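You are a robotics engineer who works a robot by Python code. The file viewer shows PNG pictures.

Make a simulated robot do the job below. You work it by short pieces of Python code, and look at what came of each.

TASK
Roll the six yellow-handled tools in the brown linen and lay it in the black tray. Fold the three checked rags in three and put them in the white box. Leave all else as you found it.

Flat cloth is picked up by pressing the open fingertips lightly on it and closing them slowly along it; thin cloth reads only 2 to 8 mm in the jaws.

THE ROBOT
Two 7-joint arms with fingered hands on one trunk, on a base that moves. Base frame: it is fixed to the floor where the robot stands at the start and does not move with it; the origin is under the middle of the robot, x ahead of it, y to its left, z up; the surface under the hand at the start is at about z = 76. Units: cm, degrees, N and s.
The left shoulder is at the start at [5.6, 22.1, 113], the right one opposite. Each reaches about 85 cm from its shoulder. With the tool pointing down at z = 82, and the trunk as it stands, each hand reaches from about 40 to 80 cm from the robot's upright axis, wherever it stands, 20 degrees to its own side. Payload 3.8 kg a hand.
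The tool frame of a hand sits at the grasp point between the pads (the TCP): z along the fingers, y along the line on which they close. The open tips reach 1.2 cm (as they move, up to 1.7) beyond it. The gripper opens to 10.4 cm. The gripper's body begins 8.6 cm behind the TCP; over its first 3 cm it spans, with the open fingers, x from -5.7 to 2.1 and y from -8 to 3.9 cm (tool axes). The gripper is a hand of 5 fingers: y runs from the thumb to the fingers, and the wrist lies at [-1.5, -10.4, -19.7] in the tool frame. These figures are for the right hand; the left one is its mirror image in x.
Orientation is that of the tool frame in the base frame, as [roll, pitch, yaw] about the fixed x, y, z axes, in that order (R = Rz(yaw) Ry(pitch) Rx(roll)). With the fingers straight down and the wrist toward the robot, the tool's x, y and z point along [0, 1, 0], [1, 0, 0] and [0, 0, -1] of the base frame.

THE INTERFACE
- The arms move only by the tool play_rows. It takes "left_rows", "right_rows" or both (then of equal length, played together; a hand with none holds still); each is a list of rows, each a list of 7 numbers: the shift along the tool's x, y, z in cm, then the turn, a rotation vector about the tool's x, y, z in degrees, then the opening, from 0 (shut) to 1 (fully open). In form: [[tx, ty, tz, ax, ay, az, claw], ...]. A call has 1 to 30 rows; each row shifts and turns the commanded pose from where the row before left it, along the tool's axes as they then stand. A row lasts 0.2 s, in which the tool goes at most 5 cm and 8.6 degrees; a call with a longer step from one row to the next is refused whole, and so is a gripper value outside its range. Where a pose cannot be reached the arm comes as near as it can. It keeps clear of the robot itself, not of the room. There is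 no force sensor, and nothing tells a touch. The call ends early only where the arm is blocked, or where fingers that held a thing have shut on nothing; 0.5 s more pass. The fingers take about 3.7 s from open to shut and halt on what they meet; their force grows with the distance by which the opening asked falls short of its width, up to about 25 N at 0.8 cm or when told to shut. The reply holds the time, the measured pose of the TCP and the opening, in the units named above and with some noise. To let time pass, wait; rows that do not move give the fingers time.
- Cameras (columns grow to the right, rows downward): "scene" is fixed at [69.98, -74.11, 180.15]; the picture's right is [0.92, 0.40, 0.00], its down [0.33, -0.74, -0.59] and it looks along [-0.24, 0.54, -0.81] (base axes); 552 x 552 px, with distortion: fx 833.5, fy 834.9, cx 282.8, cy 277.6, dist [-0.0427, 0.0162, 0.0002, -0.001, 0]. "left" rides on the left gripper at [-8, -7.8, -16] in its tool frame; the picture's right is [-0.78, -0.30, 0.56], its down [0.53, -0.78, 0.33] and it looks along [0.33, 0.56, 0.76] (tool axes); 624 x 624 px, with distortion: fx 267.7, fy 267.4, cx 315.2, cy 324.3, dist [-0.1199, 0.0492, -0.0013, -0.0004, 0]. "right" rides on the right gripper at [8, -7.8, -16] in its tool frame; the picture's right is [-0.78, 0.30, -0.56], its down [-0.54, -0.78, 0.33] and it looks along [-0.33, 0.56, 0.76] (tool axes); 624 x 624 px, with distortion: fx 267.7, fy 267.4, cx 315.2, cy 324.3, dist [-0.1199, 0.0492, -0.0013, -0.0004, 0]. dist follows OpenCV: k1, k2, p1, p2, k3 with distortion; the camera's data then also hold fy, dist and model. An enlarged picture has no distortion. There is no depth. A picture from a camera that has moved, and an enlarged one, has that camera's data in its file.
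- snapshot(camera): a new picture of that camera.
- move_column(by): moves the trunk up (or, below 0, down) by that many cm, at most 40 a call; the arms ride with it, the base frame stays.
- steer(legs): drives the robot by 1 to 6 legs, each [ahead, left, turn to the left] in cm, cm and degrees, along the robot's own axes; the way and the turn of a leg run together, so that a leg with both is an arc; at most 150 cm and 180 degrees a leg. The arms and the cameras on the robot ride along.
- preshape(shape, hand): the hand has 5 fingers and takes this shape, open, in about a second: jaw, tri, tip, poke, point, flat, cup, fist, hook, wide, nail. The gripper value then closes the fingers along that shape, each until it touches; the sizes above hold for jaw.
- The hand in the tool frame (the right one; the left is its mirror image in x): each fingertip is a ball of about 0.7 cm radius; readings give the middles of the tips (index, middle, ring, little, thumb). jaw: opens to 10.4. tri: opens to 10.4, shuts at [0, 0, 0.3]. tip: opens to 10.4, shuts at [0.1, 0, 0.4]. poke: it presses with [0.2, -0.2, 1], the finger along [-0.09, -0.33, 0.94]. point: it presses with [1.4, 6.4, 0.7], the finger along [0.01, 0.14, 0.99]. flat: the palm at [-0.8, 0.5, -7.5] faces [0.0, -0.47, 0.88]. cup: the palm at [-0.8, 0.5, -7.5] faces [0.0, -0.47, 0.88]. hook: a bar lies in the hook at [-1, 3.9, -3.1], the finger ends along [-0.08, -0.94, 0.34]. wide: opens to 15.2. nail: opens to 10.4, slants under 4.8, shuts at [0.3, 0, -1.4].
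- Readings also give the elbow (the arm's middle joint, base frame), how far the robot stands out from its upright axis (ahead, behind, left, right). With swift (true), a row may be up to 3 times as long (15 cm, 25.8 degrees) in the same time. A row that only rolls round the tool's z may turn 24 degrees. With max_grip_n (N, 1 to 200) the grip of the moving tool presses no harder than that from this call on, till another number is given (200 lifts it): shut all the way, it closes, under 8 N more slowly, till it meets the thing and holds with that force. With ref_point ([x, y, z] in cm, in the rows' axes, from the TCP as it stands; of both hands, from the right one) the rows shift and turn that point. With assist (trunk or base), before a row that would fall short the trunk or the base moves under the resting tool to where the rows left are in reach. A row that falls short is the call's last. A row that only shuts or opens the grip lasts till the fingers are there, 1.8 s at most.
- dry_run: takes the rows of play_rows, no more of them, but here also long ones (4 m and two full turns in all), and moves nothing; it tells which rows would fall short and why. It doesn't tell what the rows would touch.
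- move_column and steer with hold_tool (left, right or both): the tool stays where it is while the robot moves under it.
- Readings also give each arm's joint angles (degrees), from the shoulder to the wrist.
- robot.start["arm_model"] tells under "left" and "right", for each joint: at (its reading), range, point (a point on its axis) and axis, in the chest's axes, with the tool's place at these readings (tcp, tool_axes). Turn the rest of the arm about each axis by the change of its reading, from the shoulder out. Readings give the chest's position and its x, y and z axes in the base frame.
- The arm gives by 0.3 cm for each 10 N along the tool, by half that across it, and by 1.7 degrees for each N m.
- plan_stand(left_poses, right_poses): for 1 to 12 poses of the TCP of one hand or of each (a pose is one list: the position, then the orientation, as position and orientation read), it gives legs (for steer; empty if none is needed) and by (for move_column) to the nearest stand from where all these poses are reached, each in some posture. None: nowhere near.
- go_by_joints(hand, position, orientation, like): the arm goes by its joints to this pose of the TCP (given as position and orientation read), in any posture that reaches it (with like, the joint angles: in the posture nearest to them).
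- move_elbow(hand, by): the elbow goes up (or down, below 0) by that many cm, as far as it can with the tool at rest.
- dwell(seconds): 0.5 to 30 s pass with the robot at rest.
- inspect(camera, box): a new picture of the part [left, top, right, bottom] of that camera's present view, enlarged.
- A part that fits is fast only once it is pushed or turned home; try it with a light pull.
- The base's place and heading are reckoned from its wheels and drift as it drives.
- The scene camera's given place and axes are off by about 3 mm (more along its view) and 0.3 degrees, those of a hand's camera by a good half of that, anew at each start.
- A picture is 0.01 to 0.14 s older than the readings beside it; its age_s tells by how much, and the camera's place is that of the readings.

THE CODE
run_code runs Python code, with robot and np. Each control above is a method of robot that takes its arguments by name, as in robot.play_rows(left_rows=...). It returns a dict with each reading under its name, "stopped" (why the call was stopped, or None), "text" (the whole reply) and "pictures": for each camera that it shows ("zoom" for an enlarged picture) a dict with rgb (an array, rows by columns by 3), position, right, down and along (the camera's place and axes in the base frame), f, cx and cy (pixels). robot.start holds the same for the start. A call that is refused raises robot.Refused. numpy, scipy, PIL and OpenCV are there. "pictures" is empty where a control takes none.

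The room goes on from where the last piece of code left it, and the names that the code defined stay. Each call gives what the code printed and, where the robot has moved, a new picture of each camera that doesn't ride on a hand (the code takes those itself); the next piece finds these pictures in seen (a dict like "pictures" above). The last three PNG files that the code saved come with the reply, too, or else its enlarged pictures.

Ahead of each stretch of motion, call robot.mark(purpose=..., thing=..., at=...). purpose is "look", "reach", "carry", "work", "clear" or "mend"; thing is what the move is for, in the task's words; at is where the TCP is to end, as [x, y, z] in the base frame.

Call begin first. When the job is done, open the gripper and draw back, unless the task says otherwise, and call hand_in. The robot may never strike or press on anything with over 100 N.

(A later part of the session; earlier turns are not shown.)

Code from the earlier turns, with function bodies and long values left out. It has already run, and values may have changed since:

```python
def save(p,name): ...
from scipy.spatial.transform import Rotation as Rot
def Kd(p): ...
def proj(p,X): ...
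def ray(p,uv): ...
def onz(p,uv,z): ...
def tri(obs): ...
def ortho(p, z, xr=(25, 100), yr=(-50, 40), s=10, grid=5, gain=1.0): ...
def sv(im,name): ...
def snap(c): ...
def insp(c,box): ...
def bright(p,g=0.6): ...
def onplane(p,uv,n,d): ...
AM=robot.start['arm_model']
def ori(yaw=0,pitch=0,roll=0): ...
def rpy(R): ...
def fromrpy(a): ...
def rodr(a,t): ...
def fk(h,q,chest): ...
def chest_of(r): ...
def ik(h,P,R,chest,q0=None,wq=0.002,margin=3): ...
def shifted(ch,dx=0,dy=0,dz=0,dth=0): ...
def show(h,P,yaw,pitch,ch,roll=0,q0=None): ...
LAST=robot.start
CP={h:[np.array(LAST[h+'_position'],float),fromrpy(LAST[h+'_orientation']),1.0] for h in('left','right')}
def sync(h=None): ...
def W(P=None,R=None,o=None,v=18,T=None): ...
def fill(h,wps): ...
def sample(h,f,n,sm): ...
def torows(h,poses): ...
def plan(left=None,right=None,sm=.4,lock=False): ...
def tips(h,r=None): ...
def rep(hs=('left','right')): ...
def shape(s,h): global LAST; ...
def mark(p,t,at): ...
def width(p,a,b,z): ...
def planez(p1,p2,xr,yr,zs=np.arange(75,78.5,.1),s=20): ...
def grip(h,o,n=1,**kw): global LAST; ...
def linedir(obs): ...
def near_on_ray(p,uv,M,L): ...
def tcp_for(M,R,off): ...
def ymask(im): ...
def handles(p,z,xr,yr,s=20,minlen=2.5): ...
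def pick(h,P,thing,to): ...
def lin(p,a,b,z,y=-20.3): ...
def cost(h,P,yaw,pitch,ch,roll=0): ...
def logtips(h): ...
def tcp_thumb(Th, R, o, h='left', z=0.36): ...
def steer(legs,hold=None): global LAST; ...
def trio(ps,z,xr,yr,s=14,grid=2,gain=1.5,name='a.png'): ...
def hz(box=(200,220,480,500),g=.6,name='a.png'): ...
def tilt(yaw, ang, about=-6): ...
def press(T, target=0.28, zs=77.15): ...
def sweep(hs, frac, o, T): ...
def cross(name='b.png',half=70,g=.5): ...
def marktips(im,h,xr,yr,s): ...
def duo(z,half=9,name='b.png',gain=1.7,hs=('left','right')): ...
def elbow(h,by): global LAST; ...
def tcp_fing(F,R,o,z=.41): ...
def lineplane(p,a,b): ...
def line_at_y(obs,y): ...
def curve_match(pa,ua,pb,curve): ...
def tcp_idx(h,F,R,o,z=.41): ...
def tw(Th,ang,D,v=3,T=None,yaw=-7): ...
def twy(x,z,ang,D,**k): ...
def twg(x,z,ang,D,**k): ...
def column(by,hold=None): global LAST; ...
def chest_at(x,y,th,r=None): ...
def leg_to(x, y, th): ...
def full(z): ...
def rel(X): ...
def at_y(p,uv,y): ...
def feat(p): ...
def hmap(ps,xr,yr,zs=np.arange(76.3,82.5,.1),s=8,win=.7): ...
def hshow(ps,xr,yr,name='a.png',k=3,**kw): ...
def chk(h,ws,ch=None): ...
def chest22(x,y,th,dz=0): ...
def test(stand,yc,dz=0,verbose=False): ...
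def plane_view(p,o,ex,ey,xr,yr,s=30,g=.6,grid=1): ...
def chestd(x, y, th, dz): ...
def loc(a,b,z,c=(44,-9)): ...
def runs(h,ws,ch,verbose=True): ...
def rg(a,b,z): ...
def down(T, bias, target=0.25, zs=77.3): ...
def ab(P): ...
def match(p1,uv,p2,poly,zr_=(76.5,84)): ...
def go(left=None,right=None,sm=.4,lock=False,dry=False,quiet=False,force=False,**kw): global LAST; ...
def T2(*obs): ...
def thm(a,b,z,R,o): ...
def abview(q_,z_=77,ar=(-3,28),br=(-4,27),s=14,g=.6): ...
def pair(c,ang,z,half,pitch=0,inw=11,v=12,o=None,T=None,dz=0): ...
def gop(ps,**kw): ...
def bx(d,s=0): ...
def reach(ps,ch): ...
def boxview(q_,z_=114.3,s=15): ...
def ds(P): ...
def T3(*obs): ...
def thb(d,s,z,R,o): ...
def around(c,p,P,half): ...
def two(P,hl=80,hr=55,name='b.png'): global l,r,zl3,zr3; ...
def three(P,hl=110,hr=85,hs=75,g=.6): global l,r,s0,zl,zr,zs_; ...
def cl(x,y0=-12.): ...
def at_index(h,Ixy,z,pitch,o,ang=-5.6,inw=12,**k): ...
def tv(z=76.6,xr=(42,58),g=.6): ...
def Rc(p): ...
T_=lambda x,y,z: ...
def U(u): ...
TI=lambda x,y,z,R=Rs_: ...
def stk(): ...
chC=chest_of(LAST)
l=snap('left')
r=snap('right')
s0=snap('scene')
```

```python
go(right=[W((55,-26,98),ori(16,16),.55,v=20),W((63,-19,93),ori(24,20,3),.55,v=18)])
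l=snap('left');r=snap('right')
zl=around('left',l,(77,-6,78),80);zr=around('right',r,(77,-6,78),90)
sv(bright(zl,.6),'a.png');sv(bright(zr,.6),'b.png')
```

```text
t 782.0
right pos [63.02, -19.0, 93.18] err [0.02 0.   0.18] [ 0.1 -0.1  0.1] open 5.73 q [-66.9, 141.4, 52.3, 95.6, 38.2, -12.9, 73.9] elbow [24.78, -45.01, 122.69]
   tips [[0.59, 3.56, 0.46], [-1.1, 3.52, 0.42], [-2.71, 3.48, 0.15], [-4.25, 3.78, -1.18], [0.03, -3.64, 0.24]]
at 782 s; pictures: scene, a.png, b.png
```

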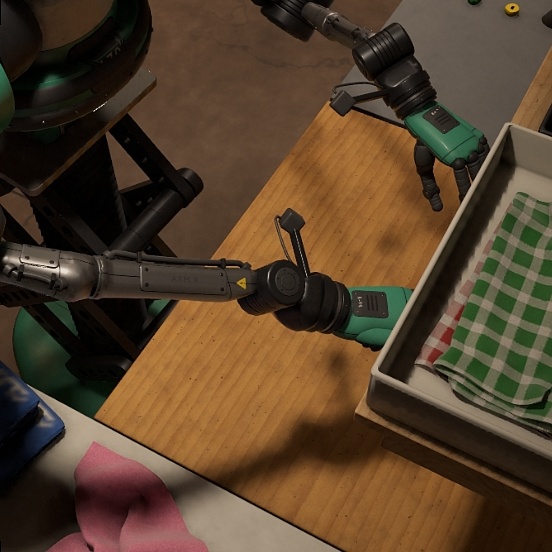

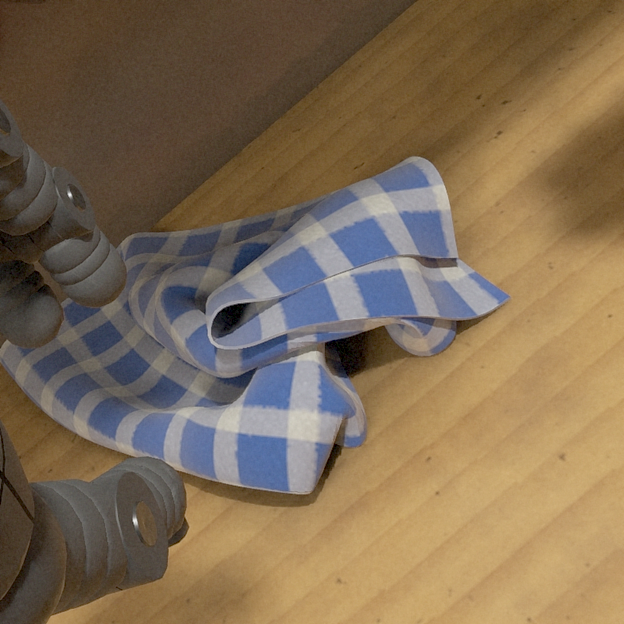

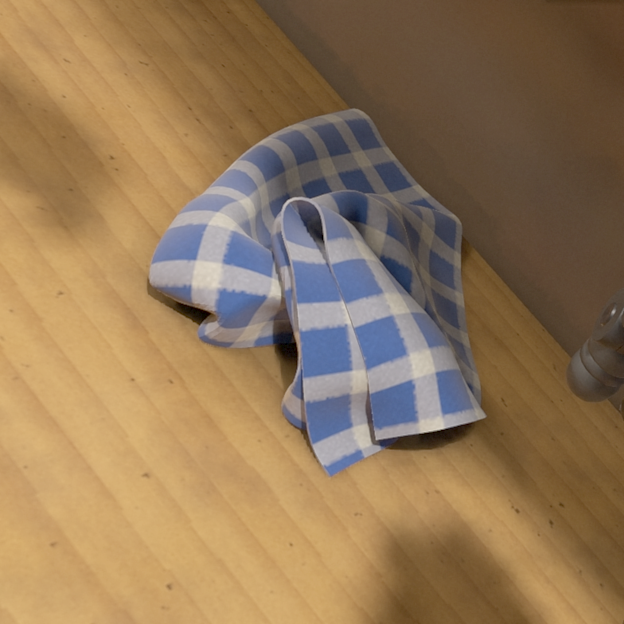

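```python
zl0,zr0=zl,zr
print('K1',tri([(zl,(509,298)),(zr,(330,476))]))
print('K2',tri([(zl,(458,260)),(zr,(377,440))]))
zl=around('left',l,(74.5,-10.5,78),45);zr=around('right',r,(74.5,-10.5,78),50)
sv(bright(zl,.6),'a.png');sv(bright(zr,.6),'b.png')
sv(plane_view(r,[0,0,77],[0,-1,0],[1,0,0],(2,20),(68,84),s=38,g=.6),'c.png')
print(l['position'],r['position'])
```

```text
K1 (array([ 72.37, -11.82,  75.8 ]), [0.3, 0.3])
K2 (array([ 74.81, -11.85,  76.63]), [0.34, 0.34])
[ 47.04   0.18 108.38] [ 48.27 -17.77 105.86]
at 782 s; pictures: a.png, b.png, c.png
```

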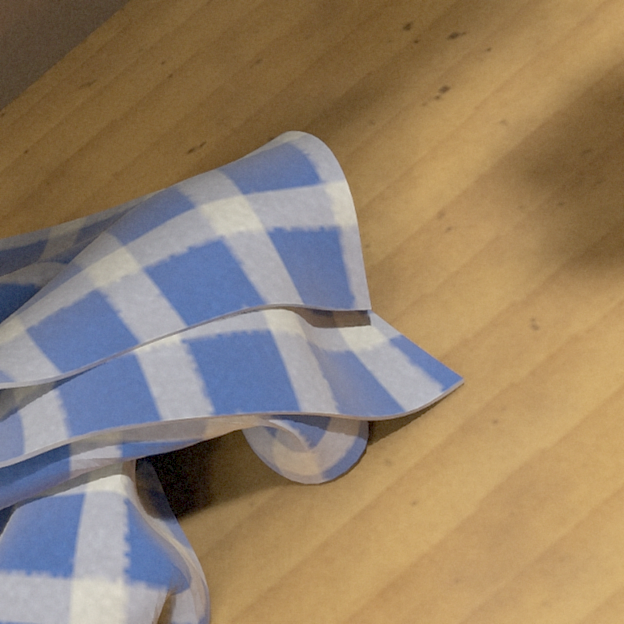

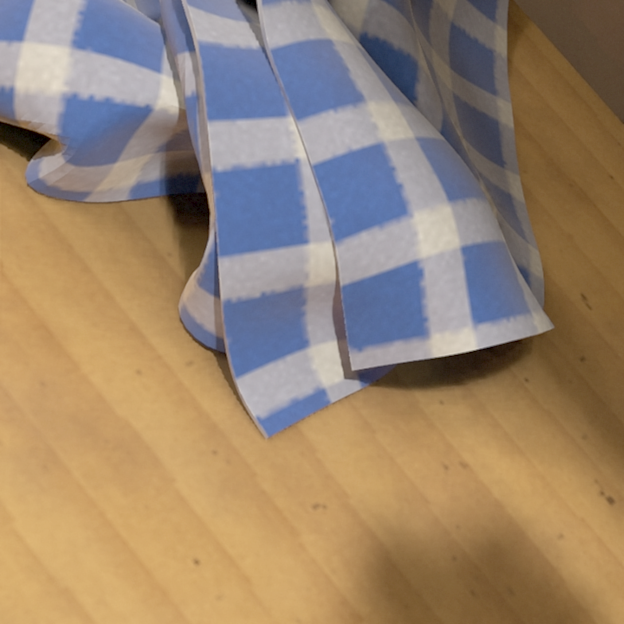

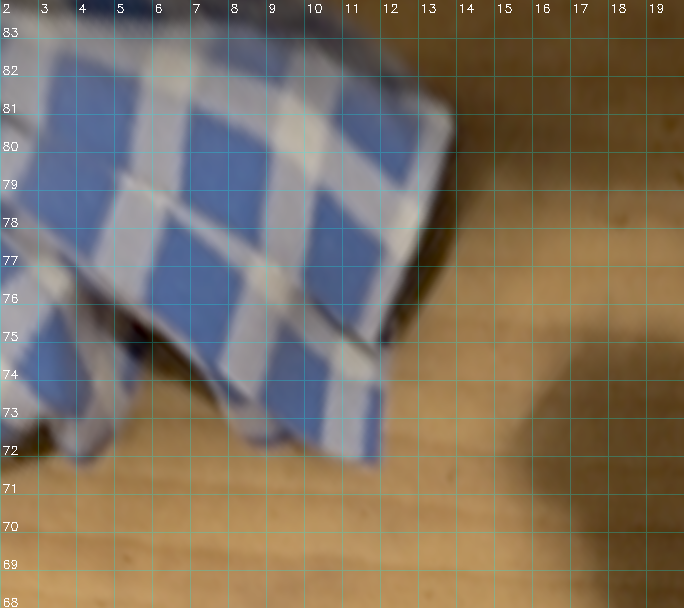

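```python
for nm,a,b in [('K1',(465,381),(268,438)),('K2',(370,310),(352,371)),('s1a',(356,226),(433,359)),('s1b',(346,182),(477,350)),('s2',(312,135),(533,332)),
  ('x11',(258,229),(421,252)),('x12',(240,192),(447,203)),('y21',(133,251),(381,139))]:
    P,e=tri([(zl,a),(zr,b)]);print(nm,P,e,'scaled to bench',(np.array(r['position'])+(P-np.array(r['position']))*(105.86-76.75)/(105.86-75.8)).round(2))
print(LAST['stands out'],LAST['robot x, y, heading'],LAST['chest axes'],LAST['trunk travel left (down, up)'])
x,y,th=LAST['robot x, y, heading']
for dz in (-18,-24,-30):
    ch=chestd(x,y,th,dz);print(dz,ch[0].round(1))
    runs('right',[((72,-15,86),5,12),((78,-12.8,78.5),-5,10),((78,-12.8,78.5),-5,4),((78,-12.8,78.5),-15,4)],ch)
```

```text
K1 [ 72.29 -11.86  75.85] [0.31, 0.31] scaled to bench [ 71.53 -12.05  76.8 ]
K2 [ 74.73 -11.85  76.76] [0.27, 0.27] scaled to bench [ 73.89 -12.04  77.68]
s1a [ 75.65 -12.99  78.07] [0.26, 0.26] scaled to bench [ 74.78 -13.14  78.95]
s1b [ 76.19 -13.56  78.77] [0.27, 0.27] scaled to bench [ 75.31 -13.69  79.63]
s2 [ 77.65 -14.09  79.16] [0.26, 0.26] scaled to bench [ 76.72 -14.21  80.  ]
x11 [ 75.97 -11.06  79.83] [0.27, 0.27] scaled to bench [ 75.09 -11.27  80.65]
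x12 [ 75.42 -10.92  81.76] [0.4, 0.4] scaled to bench [ 74.56 -11.14  82.52]
y21 [76.57 -8.55 81.12] [0.05, 0.05] scaled to bench [75.68 -8.84 81.9 ]
[67.0, 37.0, 46.0, 46.0] [3.25, -2.58, -8.9] [[0.9814, -0.1557, -0.112], [0.1567, 0.9876, 0.0001], [0.1106, -0.0177, 0.9937]] [-25.1, 20.5]
-18 [  4.   -2.7 117.8]
r [ 72 -15  86] 5 12 12.2 [-63. 144.  47.  97.  29. -22.  98.] [ 26. -44. 124.]
r [ 78. -13.  78.] -5 10 21.7 [-63. 144.  44.  97.  24. -22. 111.] [ 26. -44. 124.]
r [ 78. -13.  78.] -5 4 21.9 [-63. 144.  44.  96.  33. -21. 104.] [ 26. -44. 124.]
r [ 78. -13.  78.] -15 4 22.4 [-63. 144.  45.  96.  36. -25. 108.] [ 26. -44. 124.]
-24 [  5.2  -2.9 111.7]
r [ 72 -15  86] 5 12 8.3 [-63. 144.  56.  96.  42. -28.  83.] [ 27. -44. 117.]
r [ 78. -13.  78.] -5 10 17.2 [-63. 144.  51.  95.  32. -25. 101.] [ 27. -44. 117.]
r [ 78. -13.  78.] -5 4 17.6 [-63. 144.  51.  94.  41. -25.  93.] [ 27. -44. 117.]
r [ 78. -13.  78.] -15 4 18.2 [-63. 144.  52.  95.  42. -29.  99.] [ 27. -44. 117.]
-30 [  6.4  -3.1 105.6]
r [ 72 -15  86] 5 12 5.5 [-63. 144.  67.  94.  52. -36.  70.] [ 29. -44. 110.]
r [ 78. -13.  78.] -5 10 13.6 [-63. 144.  59.  94.  40. -30.  90.] [ 29. -44. 110.]
r [ 78. -13.  78.] -5 4 14.0 [-63. 144.  60.  92.  49. -30.  83.] [ 29. -44. 110.]
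r [ 78. -13.  78.] -15 4 14.8 [-63. 144.  61.  93.  48. -35.  91.] [ 29. -44. 110.]
at 782 s; pictures: none, as the robot has not moved
```

```python
print(AM['right']['range'],AM['right']['axis'],AM['right']['point'])
rng=np.random.default_rng(0)
def allik(h,P,R,ch,n=25):
    m=AM[h];lo=np.array(m['range'])[:,0];hi=np.array(m['range'])[:,1];out=[]
    for i in range(n):
        q,e,pts=ik(h,np.array(P,float),R,ch,lo+(hi-lo)*rng.random(7),wq=.0005)
        out.append((round(float(e),1),q.round(0).tolist(),pts[3].round(0).tolist()))
    return sorted(out)
for dz in (-18,-26):
    ch=chestd(x,y,th,dz)
    for o_ in allik('right',(77.5,-12.8,78.8),ori(-5,8),ch)[:8]: print(dz,o_)
for o_ in allik('right',(63,-19,93),ori(24,20,3),chest_of(LAST))[:20]: print(o_)
```

```text
[[-66.0, 170.0], [-23.0, 147.0], [-147.0, 147.0], [2.0, 144.0], [-164.0, 164.0], [-115.0, 115.0], [-172.0, 172.0]] [[0.0, -1.0, 0.0], [-0.9013, 0.0, -0.4331], [0.3791, -0.4834, -0.789], [-0.0178, -0.8564, 0.5161], [0.3083, 0.4863, 0.8176], [0.353, -0.8566, 0.3764], [0.7238, -0.0049, -0.69]] [[3.97, -15.21, 0.02], [3.97, -22.11, 0.02], [7.29, -26.35, -6.89], [17.78, -35.69, -22.03], [23.83, -31.1, -14.21], [30.71, -20.25, 4.03], [34.69, -20.28, 0.23]]
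-18 (1.8, [71.0, -19.0, 1.0, 11.0, -30.0, -31.0, 28.0], [32.0, -20.0, 108.0])
-18 (1.8, [72.0, -16.0, -33.0, 11.0, -1.0, -32.0, 34.0], [32.0, -20.0, 108.0])
-18 (1.8, [75.0, -13.0, -74.0, 11.0, -145.0, 31.0, -139.0], [32.0, -20.0, 108.0])
-18 (1.8, [75.0, -13.0, -74.0, 11.0, 35.0, -31.0, 41.0], [32.0, -20.0, 108.0])
-18 (1.8, [75.0, -13.0, -70.0, 11.0, 32.0, -31.0, 40.0], [32.0, -20.0, 108.0])
-18 (1.8, [76.0, -13.0, -77.0, 11.0, 39.0, -30.0, 42.0], [32.0, -20.0, 108.0])
-18 (1.8, [76.0, -13.0, -76.0, 11.0, 37.0, -30.0, 41.0], [32.0, -20.0, 108.0])
-18 (1.8, [77.0, -13.0, -86.0, 11.0, -134.0, 30.0, -137.0], [32.0, -20.0, 108.0])
-26 (0.0, [68.0, -20.0, -4.0, 36.0, -20.0, -52.0, 19.0], [32.0, -19.0, 97.0])
-26 (0.0, [68.0, -20.0, -4.0, 36.0, 160.0, 52.0, -161.0], [32.0, -19.0, 97.0])
-26 (0.0, [74.0, -7.0, -45.0, 36.0, 13.0, -53.0, 35.0], [33.0, -24.0, 98.0])
-26 (0.0, [80.0, -3.0, -66.0, 36.0, 30.0, -51.0, 43.0], [34.0, -26.0, 100.0])
-26 (0.0, [83.0, -2.0, -75.0, 36.0, 37.0, -49.0, 46.0], [34.0, -26.0, 101.0])
-26 (0.0, [93.0, -2.0, -104.0, 36.0, 61.0, -42.0, 54.0], [35.0, -26.0, 105.0])
-26 (0.0, [94.0, -2.0, -105.0, 36.0, -118.0, 42.0, -126.0], [35.0, -26.0, 105.0])
-26 (0.0, [95.0, -2.0, -109.0, 36.0, 65.0, -41.0, 55.0], [35.0, -26.0, 105.0])
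(0.0, [33.0, -8.0, -0.0, 95.0, 23.0, -74.0, -29.0], [20.0, -23.0, 93.0])
(0.0, [34.0, -17.0, 7.0, 95.0, 17.0, -76.0, -36.0], [20.0, -20.0, 94.0])
(0.0, [35.0, 7.0, -13.0, 95.0, 33.0, -67.0, -15.0], [20.0, -31.0, 93.0])
(0.0, [36.0, 12.0, -17.0, 95.0, -144.0, 64.0, 169.0], [20.0, -33.0, 94.0])
(0.0, [39.0, 20.0, -24.0, 95.0, 40.0, -60.0, -5.0], [20.0, -36.0, 95.0])
(0.0, [49.0, 33.0, -42.0, 95.0, 48.0, -50.0, 8.0], [20.0, -42.0, 100.0])
(0.0, [51.0, 35.0, -45.0, 95.0, 49.0, -48.0, 10.0], [20.0, -43.0, 101.0])
(0.0, [67.0, 43.0, -67.0, 95.0, -127.0, 38.0, -158.0], [21.0, -46.0, 107.0])
(0.0, [88.0, 46.0, -94.0, 95.0, 55.0, -27.0, 37.0], [23.0, -47.0, 114.0])
(0.0, [91.0, 45.0, -99.0, 95.0, 54.0, -25.0, 40.0], [23.0, -47.0, 115.0])
(0.0, [101.0, 44.0, -111.0, 95.0, -129.0, 20.0, -130.0], [24.0, -47.0, 118.0])
(0.0, [124.0, 29.0, -144.0, 95.0, -7.0, -10.0, 132.0], [26.0, -42.0, 127.0])
(0.1, [-63.0, 144.0, 46.0, 96.0, -153.0, 11.0, -91.0], [25.0, -44.0, 124.0])
(0.5, [123.0, 30.0, -144.0, 95.0, 161.0, 9.0, -37.0], [26.0, -42.0, 127.0])
(1.6, [-62.0, 144.0, 42.0, 96.0, 161.0, 8.0, -44.0], [25.0, -44.0, 125.0])
(7.4, [114.0, -20.0, 144.0, 70.0, 118.0, 68.0, 77.0], [32.0, -21.0, 124.0])
(7.4, [114.0, -20.0, 144.0, 70.0, 118.0, 68.0, 77.0], [32.0, -21.0, 124.0])
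(9.0, [27.0, -20.0, -10.0, 100.0, 161.0, 68.0, 167.0], [18.0, -17.0, 93.0])
(9.0, [27.0, -20.0, -10.0, 100.0, 161.0, 68.0, 167.0], [18.0, -17.0, 93.0])
(9.0, [27.0, -20.0, -10.0, 100.0, 161.0, 68.0, 167.0], [18.0, -17.0, 93.0])
at 782 s; pictures: none, as the robot has not moved
```

```python
ch=chest_of(LAST);qa=np.array(LAST['right_joint angles'])
def jpath(qa,qb,ch,h='right',pr=True):
    Pa=fk(h,qa,ch)[0];Pb=fk(h,qb,ch)[0];mx=0;mz=1e9
    for t in np.linspace(0,1,9):
        p,R,pts=fk(h,qa+(qb-qa)*t,ch);u=Pb-Pa;s_=np.clip((p-Pa)@u/max(u@u,1e-6),0,1);dev=np.linalg.norm(p-Pa-s_*u);mx=max(mx,dev);mz=min(mz,p[2])
        if pr: print(round(t,2),'tcp',p.round(0),'wrist',pts[5].round(0),'elbow',pts[3].round(0),'z axis',R[:,2].round(2),'dev',round(dev,1))
    return round(mx,1),round(mz,1)
for P,R,q0 in [((63,-19,93),ori(10,14),[49,33,-42,95,48,-50,8]),((70,-15,87),ori(0,12),[60,15,-40,60,40,-50,25]),((50,-28,98),ori(10,10),[20,50,-10,120,60,-70,10]),((45,-38,100),ori(2,0),[10,60,0,120,70,-70,20])]:
    qb,e,_=ik('right',np.array(P,float),R,ch,q0);print(P,qb.round(0),round(e,2));print(jpath(qa,qb,ch))
```

```text
(63, -19, 93) [ 51.  28. -44.  97.  28. -65.  27.] 0.0
0.0 tcp [ 63. -19.  93.] wrist [ 49. -28. 108.] elbow [ 25. -45. 123.] z axis [ 0.29  0.19 -0.94] dev 0.0
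0.12 tcp [ 64. -40.  99.] wrist [ 47. -41. 113.] elbow [ 18. -50. 126.] z axis [ 0.41 -0.12 -0.9 ] dev 21.7
0.25 tcp [ 59. -57. 102.] wrist [ 42. -51. 115.] elbow [ 10. -53. 125.] z axis [ 0.39 -0.32 -0.86] dev 38.8
0.38 tcp [ 52. -66. 100.] wrist [ 36. -57. 113.] elbow [  4. -54. 121.] z axis [ 0.3  -0.39 -0.87] dev 49.2
0.5 tcp [ 47. -68.  94.] wrist [ 34. -59. 108.] elbow [  2. -54. 114.] z axis [ 0.22 -0.33 -0.92] dev 51.8
0.62 tcp [ 48. -63.  87.] wrist [ 35. -55. 103.] elbow [  3. -53. 107.] z axis [ 0.18 -0.19 -0.96] dev 46.6
0.75 tcp [ 54. -51.  84.] wrist [ 40. -48. 101.] elbow [  7. -50. 102.] z axis [ 0.17 -0.05 -0.98] dev 34.8
0.88 tcp [ 60. -36.  86.] wrist [ 46. -36. 103.] elbow [ 14. -45.  99.] z axis [ 0.19  0.04 -0.98] dev 18.5
1.0 tcp [ 63. -19.  93.] wrist [ 49. -23. 110.] elbow [ 22. -40. 100.] z axis [ 0.24  0.04 -0.97] dev 0.0
(np.float64(51.8), np.float64(83.7))
(70, -15, 87) [ 57.  11. -50.  70.  15. -59.  38.] 0.0
0.0 tcp [ 63. -19.  93.] wrist [ 49. -28. 108.] elbow [ 25. -45. 123.] z axis [ 0.29  0.19 -0.94] dev 0.0
0.12 tcp [ 65. -45. 100.] wrist [ 47. -44. 113.] elbow [ 17. -50. 125.] z axis [ 0.44 -0.15 -0.89] dev 26.5
0.25 tcp [ 57. -65. 103.] wrist [ 40. -57. 115.] elbow [  9. -53. 124.] z axis [ 0.39 -0.38 -0.84] dev 47.3
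0.38 tcp [ 48. -76.  98.] wrist [ 33. -64. 111.] elbow [  3. -54. 118.] z axis [ 0.28 -0.43 -0.86] dev 59.4
0.5 tcp [ 43. -77.  88.] wrist [ 31. -65. 103.] elbow [  1. -53. 110.] z axis [ 0.18 -0.32 -0.93] dev 61.7
0.62 tcp [ 46. -69.  78.] wrist [ 35. -60.  95.] elbow [  4. -50. 103.] z axis [ 0.14 -0.15 -0.98] dev 54.7
0.75 tcp [ 55. -53.  73.] wrist [ 43. -49.  92.] elbow [ 11. -46.  98.] z axis [ 0.12  0.01 -0.99] dev 40.5
0.88 tcp [ 64. -34.  77.] wrist [ 52. -34.  95.] elbow [ 19. -39.  97.] z axis [ 0.13  0.06 -0.99] dev 21.8
1.0 tcp [ 70. -15.  87.] wrist [ 56. -16. 104.] elbow [ 27. -32. 101.] z axis [ 0.21  0.   -0.98] dev 0.0
(np.float64(61.7), np.float64(73.3))
(50, -28, 98) [ 31.  44. -19. 126.  42. -79.  22.] 0.0
0.0 tcp [ 63. -19.  93.] wrist [ 49. -28. 108.] elbow [ 25. -45. 123.] z axis [ 0.29  0.19 -0.94] dev 0.0
0.12 tcp [ 63. -35.  97.] wrist [ 47. -37. 112.] elbow [ 19. -49. 125.] z axis [ 0.38 -0.07 -0.92] dev 13.1
0.25 tcp [ 60. -47. 100.] wrist [ 43. -44. 115.] elbow [ 13. -52. 125.] z axis [ 0.37 -0.25 -0.9 ] dev 21.5
0.38 tcp [ 54. -55. 101.] wrist [ 38. -49. 115.] elbow [  7. -54. 123.] z axis [ 0.29 -0.34 -0.89] dev 27.4
0.5 tcp [ 50. -58.  99.] wrist [ 35. -50. 114.] elbow [  3. -54. 118.] z axis [ 0.22 -0.33 -0.92] dev 29.6
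0.62 tcp [ 47. -55.  95.] wrist [ 34. -49. 112.] elbow [  1. -54. 113.] z axis [ 0.16 -0.24 -0.96] dev 27.5
0.75 tcp [ 48. -49.  93.] wrist [ 34. -45. 111.] elbow [  3. -52. 107.] z axis [ 0.14 -0.13 -0.98] dev 21.2
0.88 tcp [ 49. -39.  94.] wrist [ 36. -39. 112.] elbow [  7. -50. 102.] z axis [ 0.14 -0.03 -0.99] dev 11.7
1.0 tcp [ 50. -28.  98.] wrist [ 37. -32. 116.] elbow [ 12. -46.  99.] z axis [ 0.17  0.03 -0.98] dev 0.0
(np.float64(29.6), np.float64(93.2))
(45, -38, 100) [ 27.  63.  -7. 125.  61. -83.  24.] 0.0
0.0 tcp [ 63. -19.  93.] wrist [ 49. -28. 108.] elbow [ 25. -45. 123.] z axis [ 0.29  0.19 -0.94] dev 0.0
0.12 tcp [ 64. -32.  98.] wrist [ 47. -35. 113.] elbow [ 20. -48. 126.] z axis [ 0.37 -0.04 -0.93] dev 9.8
0.25 tcp [ 61. -43. 102.] wrist [ 44. -41. 116.] elbow [ 14. -51. 127.] z axis [ 0.36 -0.21 -0.91] dev 15.6
0.38 tcp [ 56. -51. 103.] wrist [ 41. -46. 118.] elbow [  9. -53. 126.] z axis [ 0.3  -0.3  -0.91] dev 17.7
0.5 tcp [ 52. -55. 103.] wrist [ 37. -48. 119.] elbow [  5. -54. 123.] z axis [ 0.21 -0.31 -0.93] dev 18.5
0.62 tcp [ 48. -55. 101.] wrist [ 35. -49. 119.] elbow [  3. -54. 119.] z axis [ 0.14 -0.25 -0.96] dev 17.4
0.75 tcp [ 46. -52. 100.] wrist [ 34. -47. 118.] elbow [  2. -54. 114.] z axis [ 0.08 -0.15 -0.99] dev 13.7
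0.88 tcp [ 45. -46.  99.] wrist [ 34. -44. 118.] elbow [  4. -53. 109.] z axis [ 0.03 -0.05 -1.  ] dev 7.7
1.0 tcp [ 45. -38. 100.] wrist [ 35. -40. 120.] elbow [  7. -52. 106.] z axis [ 0.  0. -1.] dev 0.0
(np.float64(18.5), np.float64(93.2))
at 782 s; pictures: none, as the robot has not moved
```

```python
for P1,R1 in [((48,-30,98),ori(12,10)),((45,-34,99),ori(8,8)),((45,-28,96),ori(14,10))]:
    q1=qa.copy()
    for t in np.linspace(0,1,6)[1:]:
        q1,e,pts=ik('right',np.array([63,-19,93])*(1-t)+np.array(P1)*t,R1,ch,q1)
    print('P1',P1,q1.round(0),round(e,2),pts[3].round(0))
    for P2,R2,q0 in [((52,-28,97),ori(8,10),[50,50,-40,120,55,-60,30]),((56,-26,96),ori(6,10),[60,48,-55,110,55,-55,35]),((48,-30,98),ori(8,10),[40,55,-25,125,60,-70,25])]:
        qb,e,pts=ik('right',np.array(P2,float),R2,ch,q0);print('   ',P2,qb.round(0),round(e,2),pts[3].round(0),jpath(q1,qb,ch,pr=False))
```

```text
P1 (48, -30, 98) [-34. 112.  32. 129.  59. -35.  54.] 0.0 [  9. -53. 125.]
    (52, -28, 97) [ 48.  57. -41. 122.  46. -67.  35.] 0.0 [ 13. -50. 106.] (np.float64(12.5), np.float64(95.7))
    (56, -26, 96) [ 61.  53. -56. 114.  43. -65.  41.] 0.0 [ 17. -49. 108.] (np.float64(14.3), np.float64(94.2))
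    (48, -30, 98) [ 33.  61. -24. 130.  49. -70.  32.] 0.0 [  9. -51. 105.] (np.float64(10.7), np.float64(97.1))
P1 (45, -34, 99) [-31.  96.  35. 132.  65. -47.  41.] 0.0 [  4. -54. 120.]
    (52, -28, 97) [ 48.  57. -41. 122.  46. -67.  35.] 0.0 [ 13. -50. 106.] (np.float64(6.2), np.float64(95.9))
    (56, -26, 96) [ 61.  53. -56. 114.  43. -65.  41.] 0.0 [ 17. -49. 108.] (np.float64(7.7), np.float64(94.5))
    (48, -30, 98) [ 33.  61. -24. 130.  49. -70.  32.] 0.0 [  9. -51. 105.] (np.float64(4.9), np.float64(97.2))
P1 (45, -28, 96) [-36. 108.  32. 135.  51. -37.  58.] 0.0 [  8. -53. 124.]
    (52, -28, 97) [ 48.  57. -41. 122.  46. -67.  35.] 0.0 [ 13. -50. 106.] (np.float64(12.4), np.float64(95.6))
    (56, -26, 96) [ 61.  53. -56. 114.  43. -65.  41.] 0.0 [ 17. -49. 108.] (np.float64(14.0), np.float64(94.1))
    (48, -30, 98) [ 33.  61. -24. 130.  49. -70.  32.] 0.0 [  9. -51. 105.] (np.float64(9.1), np.float64(96.0))
at 782 s; pictures: none, as the robot has not moved
```

```python
mark('mend','right arm posture, to reach the blue checked rag',(53,-27,96))
go(right=[W((46,-32,98),ori(10,8),.55,v=20)])
q1=np.array(LAST['right_joint angles'])
qb,e,pts=ik('right',np.array((54,-26,95),float),ori(6,10),ch,[52,50,-45,118,46,-65,35]);print(qb.round(0),e,pts[3].round(0));print(jpath(q1,qb,ch))
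```

```text
t 784.1
right pos [45.99, -32.01, 98.15] err [-0.01 -0.01  0.15] [ 0.2 -0.4  0.1] open 5.73 q [-18.3, 111.9, 16.9, 131.0, 62.6, -33.9, 52.4] elbow [7.1, -52.71, 126.91]
   tips [[0.59, 3.56, 0.46], [-1.1, 3.52, 0.42], [-2.71, 3.48, 0.15], [-4.25, 3.78, -1.18], [0.03, -3.64, 0.24]]
[ 51.  52. -46. 118.  39. -68.  39.] 0.00019736109403511263 [ 16. -49. 105.]
0.0 tcp [ 46. -32.  98.] wrist [ 33. -36. 116.] elbow [  7. -53. 127.] z axis [ 0.14  0.03 -0.99] dev 0.0
0.12 tcp [ 46. -37.  99.] wrist [ 33. -39. 116.] elbow [  4. -54. 124.] z axis [ 0.18  0.   -0.98] dev 4.9
0.25 tcp [ 47. -40.  98.] wrist [ 32. -41. 115.] elbow [  3. -54. 121.] z axis [ 0.19 -0.   -0.98] dev 8.1
0.38 tcp [ 47. -41.  97.] wrist [ 33. -42. 114.] elbow [  2. -54. 117.] z axis [ 0.2   0.01 -0.98] dev 9.5
0.5 tcp [ 48. -41.  96.] wrist [ 33. -42. 113.] elbow [  3. -54. 113.] z axis [ 0.19  0.03 -0.98] dev 9.5
0.62 tcp [ 49. -39.  95.] wrist [ 35. -40. 112.] elbow [  5. -53. 110.] z axis [ 0.18  0.05 -0.98] dev 8.4
0.75 tcp [ 51. -36.  94.] wrist [ 37. -37. 111.] elbow [  8. -52. 107.] z axis [ 0.17  0.06 -0.98] dev 6.6
0.88 tcp [ 52. -31.  94.] wrist [ 39. -34. 112.] elbow [ 11. -51. 105.] z axis [ 0.17  0.05 -0.98] dev 3.8
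1.0 tcp [ 54. -26.  95.] wrist [ 41. -29. 113.] elbow [ 16. -49. 105.] z axis [ 0.17  0.02 -0.98] dev 0.0
(np.float64(9.5), np.float64(93.9))
at 784 s; pictures: scene
```

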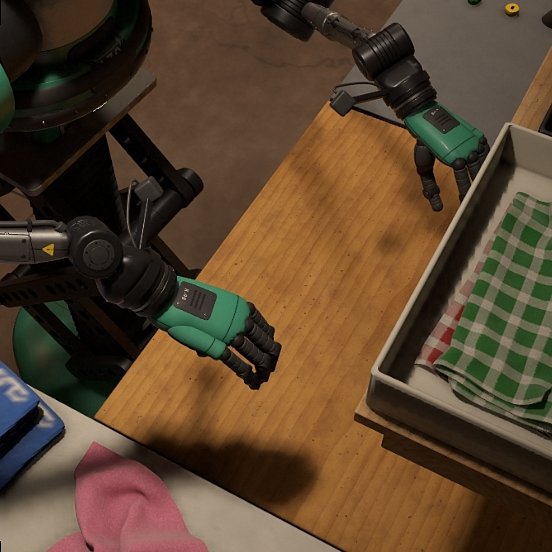

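```python
LAST=robot.go_by_joints(hand='right',position=[54,-26,95],orientation=[float(v) for v in Rot.from_matrix(ori(6,10)).as_euler('xyz',degrees=True)],like=[float(v) for v in qb])
print(LAST['stopped'],LAST['clock']);sync('right');rep(['right'])
x,y,th=LAST['robot x, y, heading']
for dz in (-18,-25,-27):
    ch2=chestd(x,y,th,dz);print(dz)
    runs('right',[((62,-21,92),2,10),((72,-15,86),-5,10),((77.5,-12.8,79),-10,6),((77.5,-12.8,79),-15,3)],ch2)
```

```text
None 786.8
right pos [54.05, -26.0, 95.01] err [0. 0. 0.] [0. 0. 0.] open 5.73 q [49.4, 51.0, -44.8, 117.9, 39.1, -68.8, 38.3] elbow [15.48, -48.6, 104.2]
   tips [[0.59, 3.56, 0.46], [-1.1, 3.52, 0.42], [-2.71, 3.48, 0.15], [-4.25, 3.78, -1.18], [0.03, -3.64, 0.24]]
-18
r [ 62 -21  92] 2 10 0.0 [ 57.  33. -52. 100.  28. -69.  41.] [ 23. -42. 102.]
r [ 72 -15  86] -5 10 0.0 [ 65.   9. -58.  61.  18. -58.  45.] [ 29. -31. 103.]
r [ 78. -13.  79.] -10 6 2.2 [ 74. -15. -57.  11.  17. -35.  45.] [ 32. -19. 108.]
r [ 78. -13.  79.] -15 3 3.0 [ 75. -15. -56.  11.  16. -39.  49.] [ 32. -19. 108.]
-25
r [ 62 -21  92] 2 10 0.0 [ 65.  34. -48. 105.  34. -79.  40.] [ 25. -43.  97.]
r [ 72 -15  86] -5 10 0.0 [ 72.  12. -56.  72.  22. -69.  45.] [ 31. -33.  98.]
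r [ 78. -13.  79.] -10 6 0.0 [ 80. -11. -57.  24.  22. -50.  42.] [ 34. -22. 102.]
r [ 78. -13.  79.] -15 3 0.5 [ 85. -17. -55.  11.  22. -49.  44.] [ 34. -19. 104.]
-27
r [ 62 -21  92] 2 10 0.0 [ 68.  34. -48. 106.  36. -82.  40.] [ 26. -43.  96.]
r [ 72 -15  86] -5 10 0.0 [ 74.  13. -56.  74.  23. -72.  45.] [ 32. -34.  96.]
r [ 78. -13.  79.] -10 6 0.0 [ 81.  -7. -57.  33.  22. -56.  43.] [ 34. -24.  99.]
r [ 78. -13.  79.] -15 3 0.0 [ 87. -15. -56.  15.  23. -54.  43.] [ 34. -20. 103.]
at 787 s; pictures: scene
```

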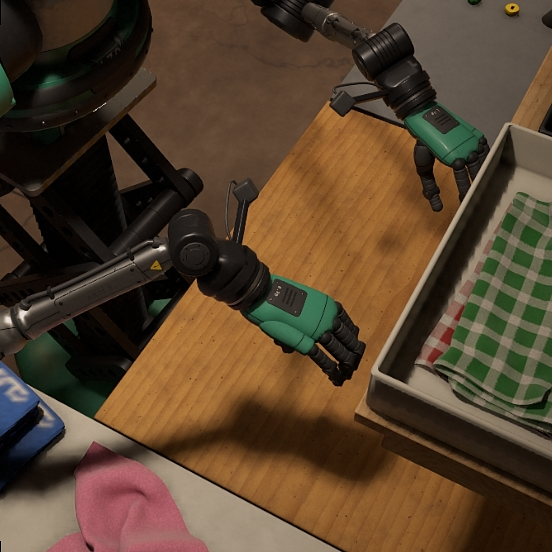

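```python
mark('reach','blue checked rag',(77.3,-12.8,79))
if go(right=[W((69.5,-16,93.5),ori(-4,10),.5,v=20)]):
    column(-8)
l=snap('left');r=snap('right')
zl=around('left',l,(75.5,-11,78),50);zr=around('right',r,(75.5,-11,78),80)
sv(bright(zl,.6),'a.png');sv(bright(zr,.6),'b.png');print(l['position'],r['position'])
```

```text
t 788.6
right pos [69.46, -15.97, 93.45] err [-0.04  0.03 -0.05] [-0.1  0.   0.2] open 5.22 q [65.8, 14.1, -54.0, 74.9, 22.1, -69.2, 42.3] elbow [28.59, -33.91, 104.2]
   tips [[0.59, 3.29, 0.47], [-1.1, 3.27, 0.35], [-2.69, 3.42, 0.12], [-4.22, 3.54, -1.2], [0.01, -3.4, 0.25]]
None [-17.1, 28.5] [6.19, -3.08, 109.51] [[0.9655, -0.1532, -0.2106], [0.1567, 0.9876, 0.0], [0.208, -0.033, 0.9776]] [73.0, 37.0, 44.0, 35.0]
left pos [61.8, 1.18, 88.09] err [0. 0. 0.] [0. 0. 0.] open 2.82 q [31.9, 31.5, -20.0, 122.6, 24.1, -67.4, 25.3] elbow [26.89, 30.6, 85.71]
   tips [[-0.54, 2.16, 0.46], [1.09, 2.25, 0.41], [2.76, 2.34, -0.02], [4.24, 2.5, -1.24], [-0.05, -2.37, 0.33]]
right pos [69.41, -15.99, 85.69] err [0. 0. 0.] [0. 0. 0.] open 5.22 q [57.7, 5.2, -34.5, 83.9, 6.6, -77.8, 30.1] elbow [28.79, -30.11, 89.89]
   tips [[0.59, 3.29, 0.47], [-1.1, 3.27, 0.35], [-2.69, 3.42, 0.12], [-4.22, 3.54, -1.2], [0.01, -3.4, 0.25]]
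[ 46.83   0.22 100.58] [ 59.55  -7.26 100.03]
at 790 s; pictures: scene, a.png, b.png
```

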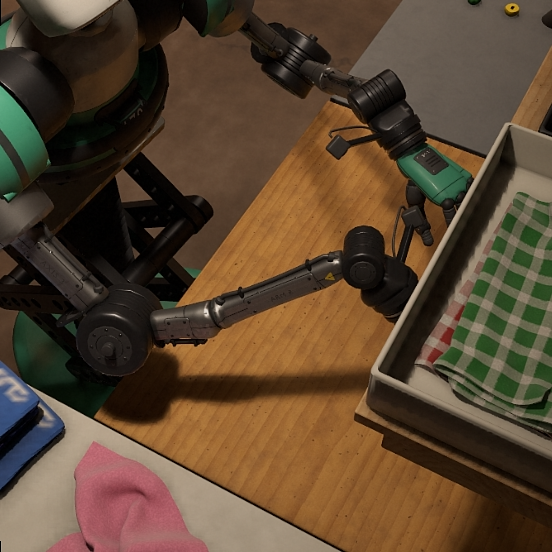

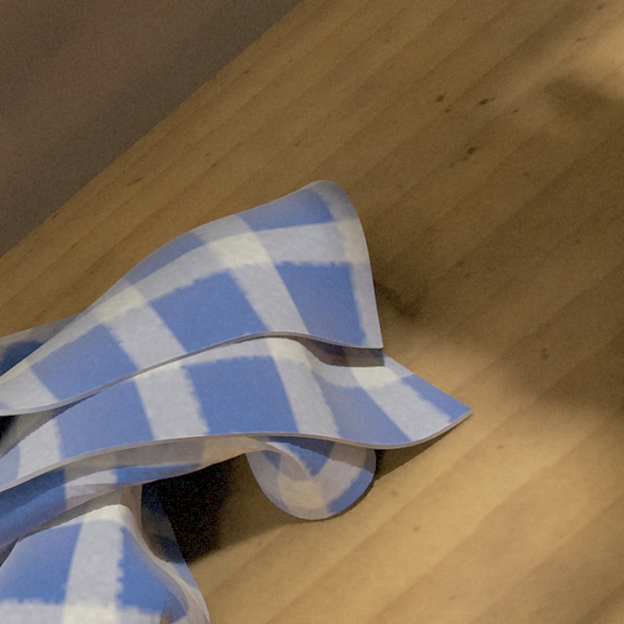

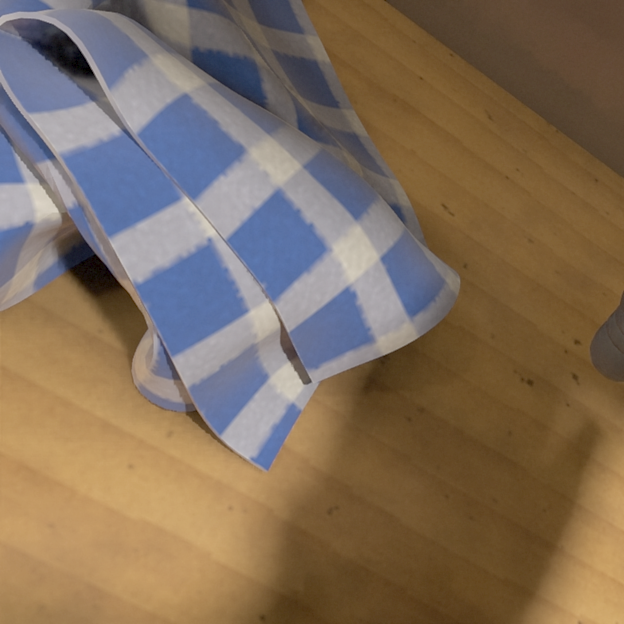

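```python
pts_={'K1':((472,411),(268,471),(330,476)),'K2':((382,348),(313,382),(377,440)),'s1a':((368,262),(378,345),(422,433)),'s1b':((358,226),(413,325),(446,428)),'s2':((333,186),(456,283),(481,418)),
'x11':((272,264),(328,250),(416,375)),'x12':((256,233),(356,222),(429,348)),'x21':((153,299),(249,158),(391,307))}
for k,(a,b,c) in pts_.items(): print(k,tri([(zl,a),(zr,b)]),tri([(zr0,c),(zr,b)]))
print(onz(zr,(268,471),76.75),onz(zl,(472,411),76.75),onz(zr0,(330,476),76.75))
sv(plane_view(r,[0,0,79.5],[0,-1,0],[1,0,0],(4,20),(69,85),s=38,g=.6),'c.png')
```

```text
K1 (array([ 71.75, -11.6 ,  76.06]), [0.01, 0.01]) (array([ 71.87, -11.77,  76.43]), [0.35, 0.35])
K2 (array([ 74.02, -11.54,  77.12]), [0.01, 0.01]) (array([ 74.4 , -11.78,  77.1 ]), [0.37, 0.37])
s1a (array([ 74.95, -12.54,  78.51]), [0.12, 0.12]) (array([ 75.93, -12.83,  77.8 ]), [0.36, 0.36])
s1b (array([ 75.91, -13.18,  78.72]), [0.13, 0.13]) (array([ 76.69, -13.39,  78.33]), [0.35, 0.35])
s2 (array([ 78.08, -14.05,  78.53]), [0.21, 0.21]) (array([ 78.59, -14.06,  78.57]), [0.32, 0.32])
x11 (array([ 75.05, -10.31,  80.47]), [0.46, 0.46]) (array([ 77.78, -10.53,  78.14]), [0.41, 0.41])
x12 (array([ 75.84, -10.61,  80.88]), [0.53, 0.53]) (array([ 76.99, -10.47,  80.57]), [0.35, 0.35])
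x21 (array([74.98, -7.69, 82.  ]), [0.44, 0.44]) (array([77.93, -7.6 , 79.69]), [0.45, 0.45])
[ 71.3909332  -11.48759791  76.75      ] [ 71.05387769 -11.25941198  76.75      ] [ 71.98006042 -11.99338521  76.75      ]
at 790 s; pictures: c.png
```

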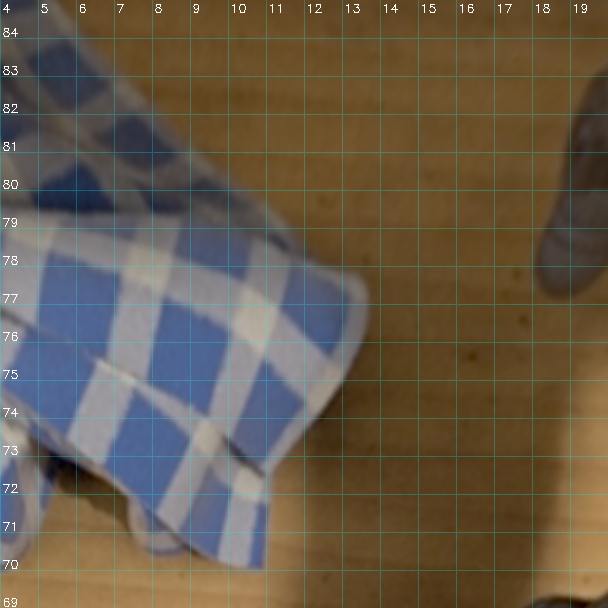

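```python
Rg=ori(-10,6);o_=.52
Pg=tcp_thumb((74.85,-11.65,77.45),Rg,o_,z=.28);print(Pg)
mark('reach','blue checked rag',Pg)
ok=go(right=[W(Pg+[-.8,-.3,5],Rg,o_,v=14),W(Pg+[0,0,2.2],v=8),W(Pg+[0,0,.2],v=4)],sm=.3)
print(tips('right').round(2))
two((76,-11.5,78),55,75)
```

```text
[ 78.1550981  -12.23277797  78.08428102]
t 792.5
right pos [78.19, -12.22, 78.12] err [ 0.03  0.01 -0.16] [-0.2  0.2  0.2] open 5.34 q [83.9, -10.5, -62.4, 24.7, 26.5, -51.4, 43.8] elbow [34.78, -22.0, 101.0]
   tips [[0.6, 3.41, 0.41], [-1.06, 3.32, 0.5], [-2.72, 3.54, 0.13], [-4.2, 3.67, -1.22], [-0.05, -3.48, 0.31]]
[[ 81.68 -12.21  78.05]
 [ 81.31 -13.84  77.96]
 [ 81.21 -15.5   78.36]
 [ 80.95 -16.95  79.72]
 [ 74.8  -11.69  77.46]]
at 793 s; pictures: scene, b.png
```

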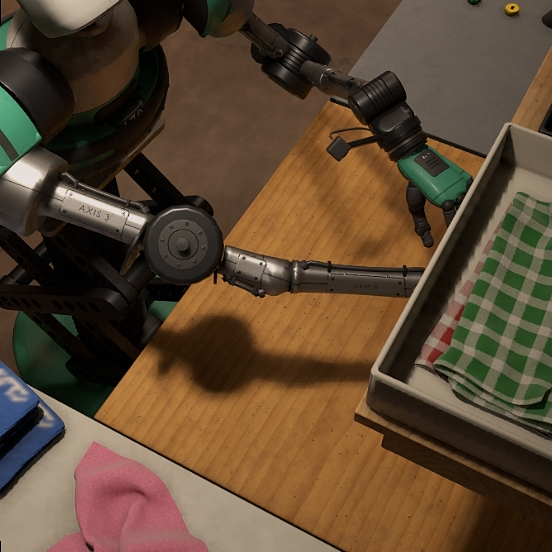

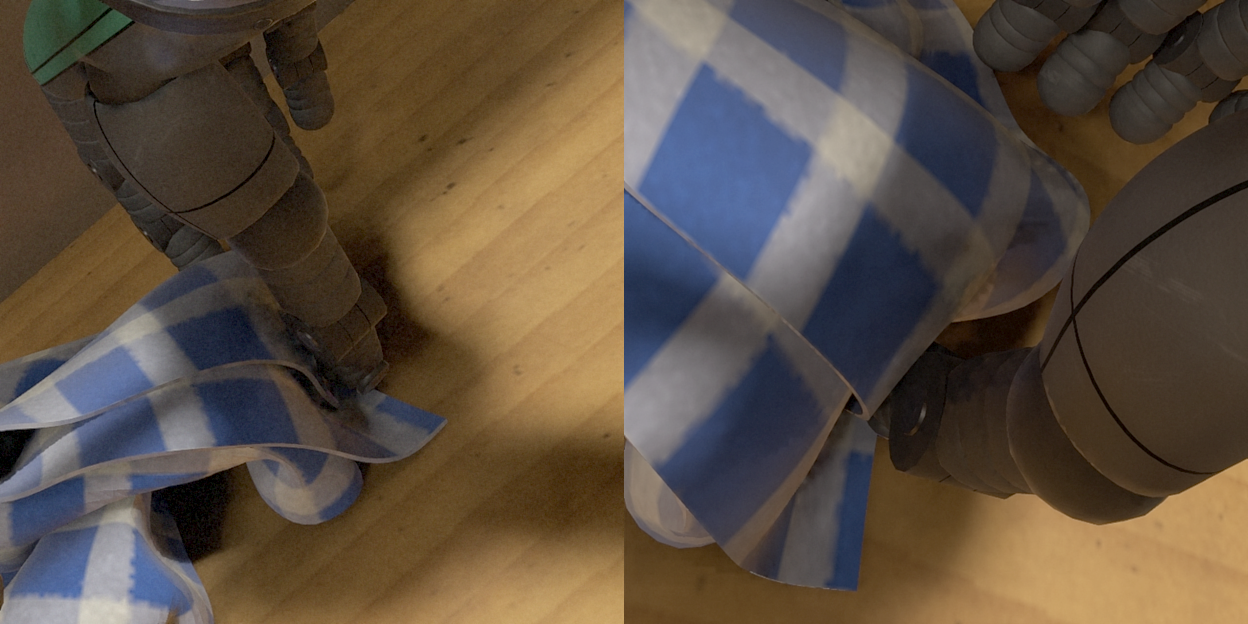

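```python
mark('work','blue checked rag',(76,-11.3,78))
yv=CP['right'][1][:,1]*[1,1,0]
go(right=[W(CP['right'][0]-yv*2.1+[0,.55,-.15],o=0,T=2.4)],sm=0)
grip('right',0,2)
print(tips('right').round(2))
two((76,-11,78.5),55,80)
```

```text
t 795.4
right pos [76.19, -11.31, 77.93] err [ 0.09  0.01 -0.2 ] [-0.2  0.1  0.1] open 0.81 q [86.9, -1.6, -83.2, 41.1, 39.3, -54.8, 56.9] elbow [35.1, -26.29, 101.22]
   tips [[0.68, 1.17, 0.34], [-1.15, 0.91, 0.22], [-2.77, 0.79, -0.02], [-4.2, 0.95, -1.19], [0.1, 0.22, -0.29]]
right pos [76.19, -11.28, 77.96] err [ 0.09  0.04 -0.17] [-0.1  0.1  0.1] open 0.48 q [86.9, -1.7, -83.2, 41.0, 39.3, -54.8, 56.9] elbow [35.1, -26.21, 101.3]
   tips [[0.68, 1.17, 0.34], [-1.11, 0.85, 0.27], [-2.83, 0.5, -0.1], [-4.16, 0.71, -1.23], [0.1, 0.34, -0.15]]
[[ 77.49 -10.82  77.74]
 [ 76.86 -12.52  77.78]
 [ 76.18 -14.15  78.12]
 [ 76.05 -15.48  79.26]
 [ 76.53 -11.24  78.14]]
at 796 s; pictures: scene, b.png
```

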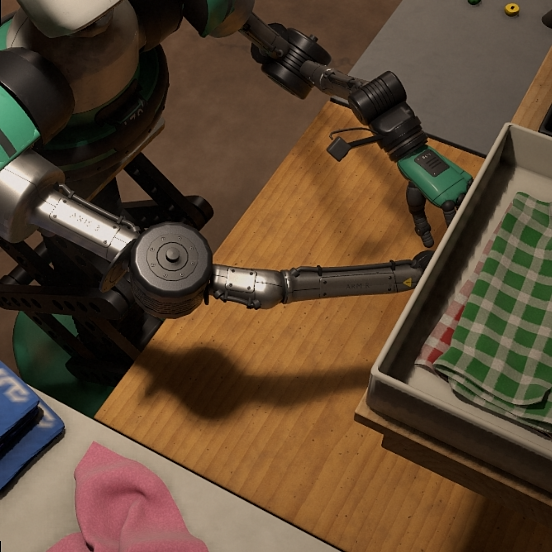

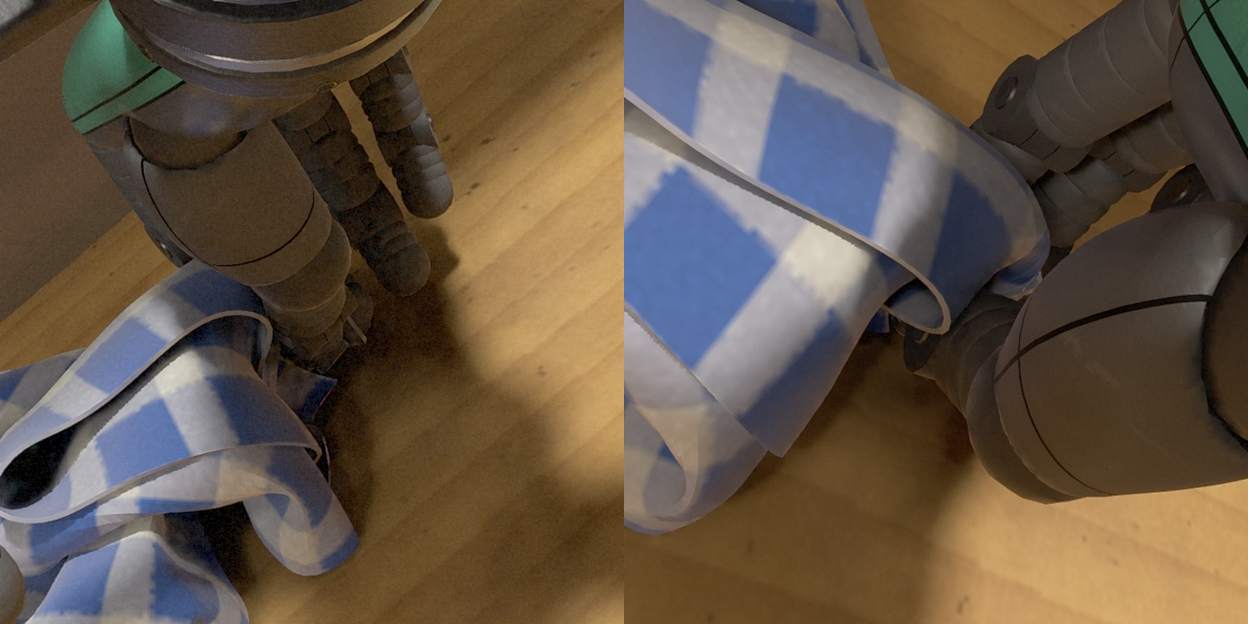

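```python
mark('carry','blue checked rag',(68,-15,87))
P=CP['right'][0].copy()
go(right=[W(P+[-1,-.3,3],v=7),W((68,-15,87),ori(-4,10),v=12)])
two((69,-11,84),85,130)
```

```text
t 798.8
right pos [68.12, -14.97, 86.81] err [ 0.12  0.03 -0.19] [-0.1  0.1  0.1] open 0.06 q [90.1, 25.4, -81.0, 87.7, 38.2, -68.4, 63.0] elbow [31.91, -39.6, 103.31]
   tips [[1.13, 0.85, 0.42], [-1.09, 0.56, 0.33], [-2.79, 0.3, 0.01], [-4.19, 0.55, -1.19], [0.14, 0.73, -0.34]]
at 799 s; pictures: scene, b.png
```

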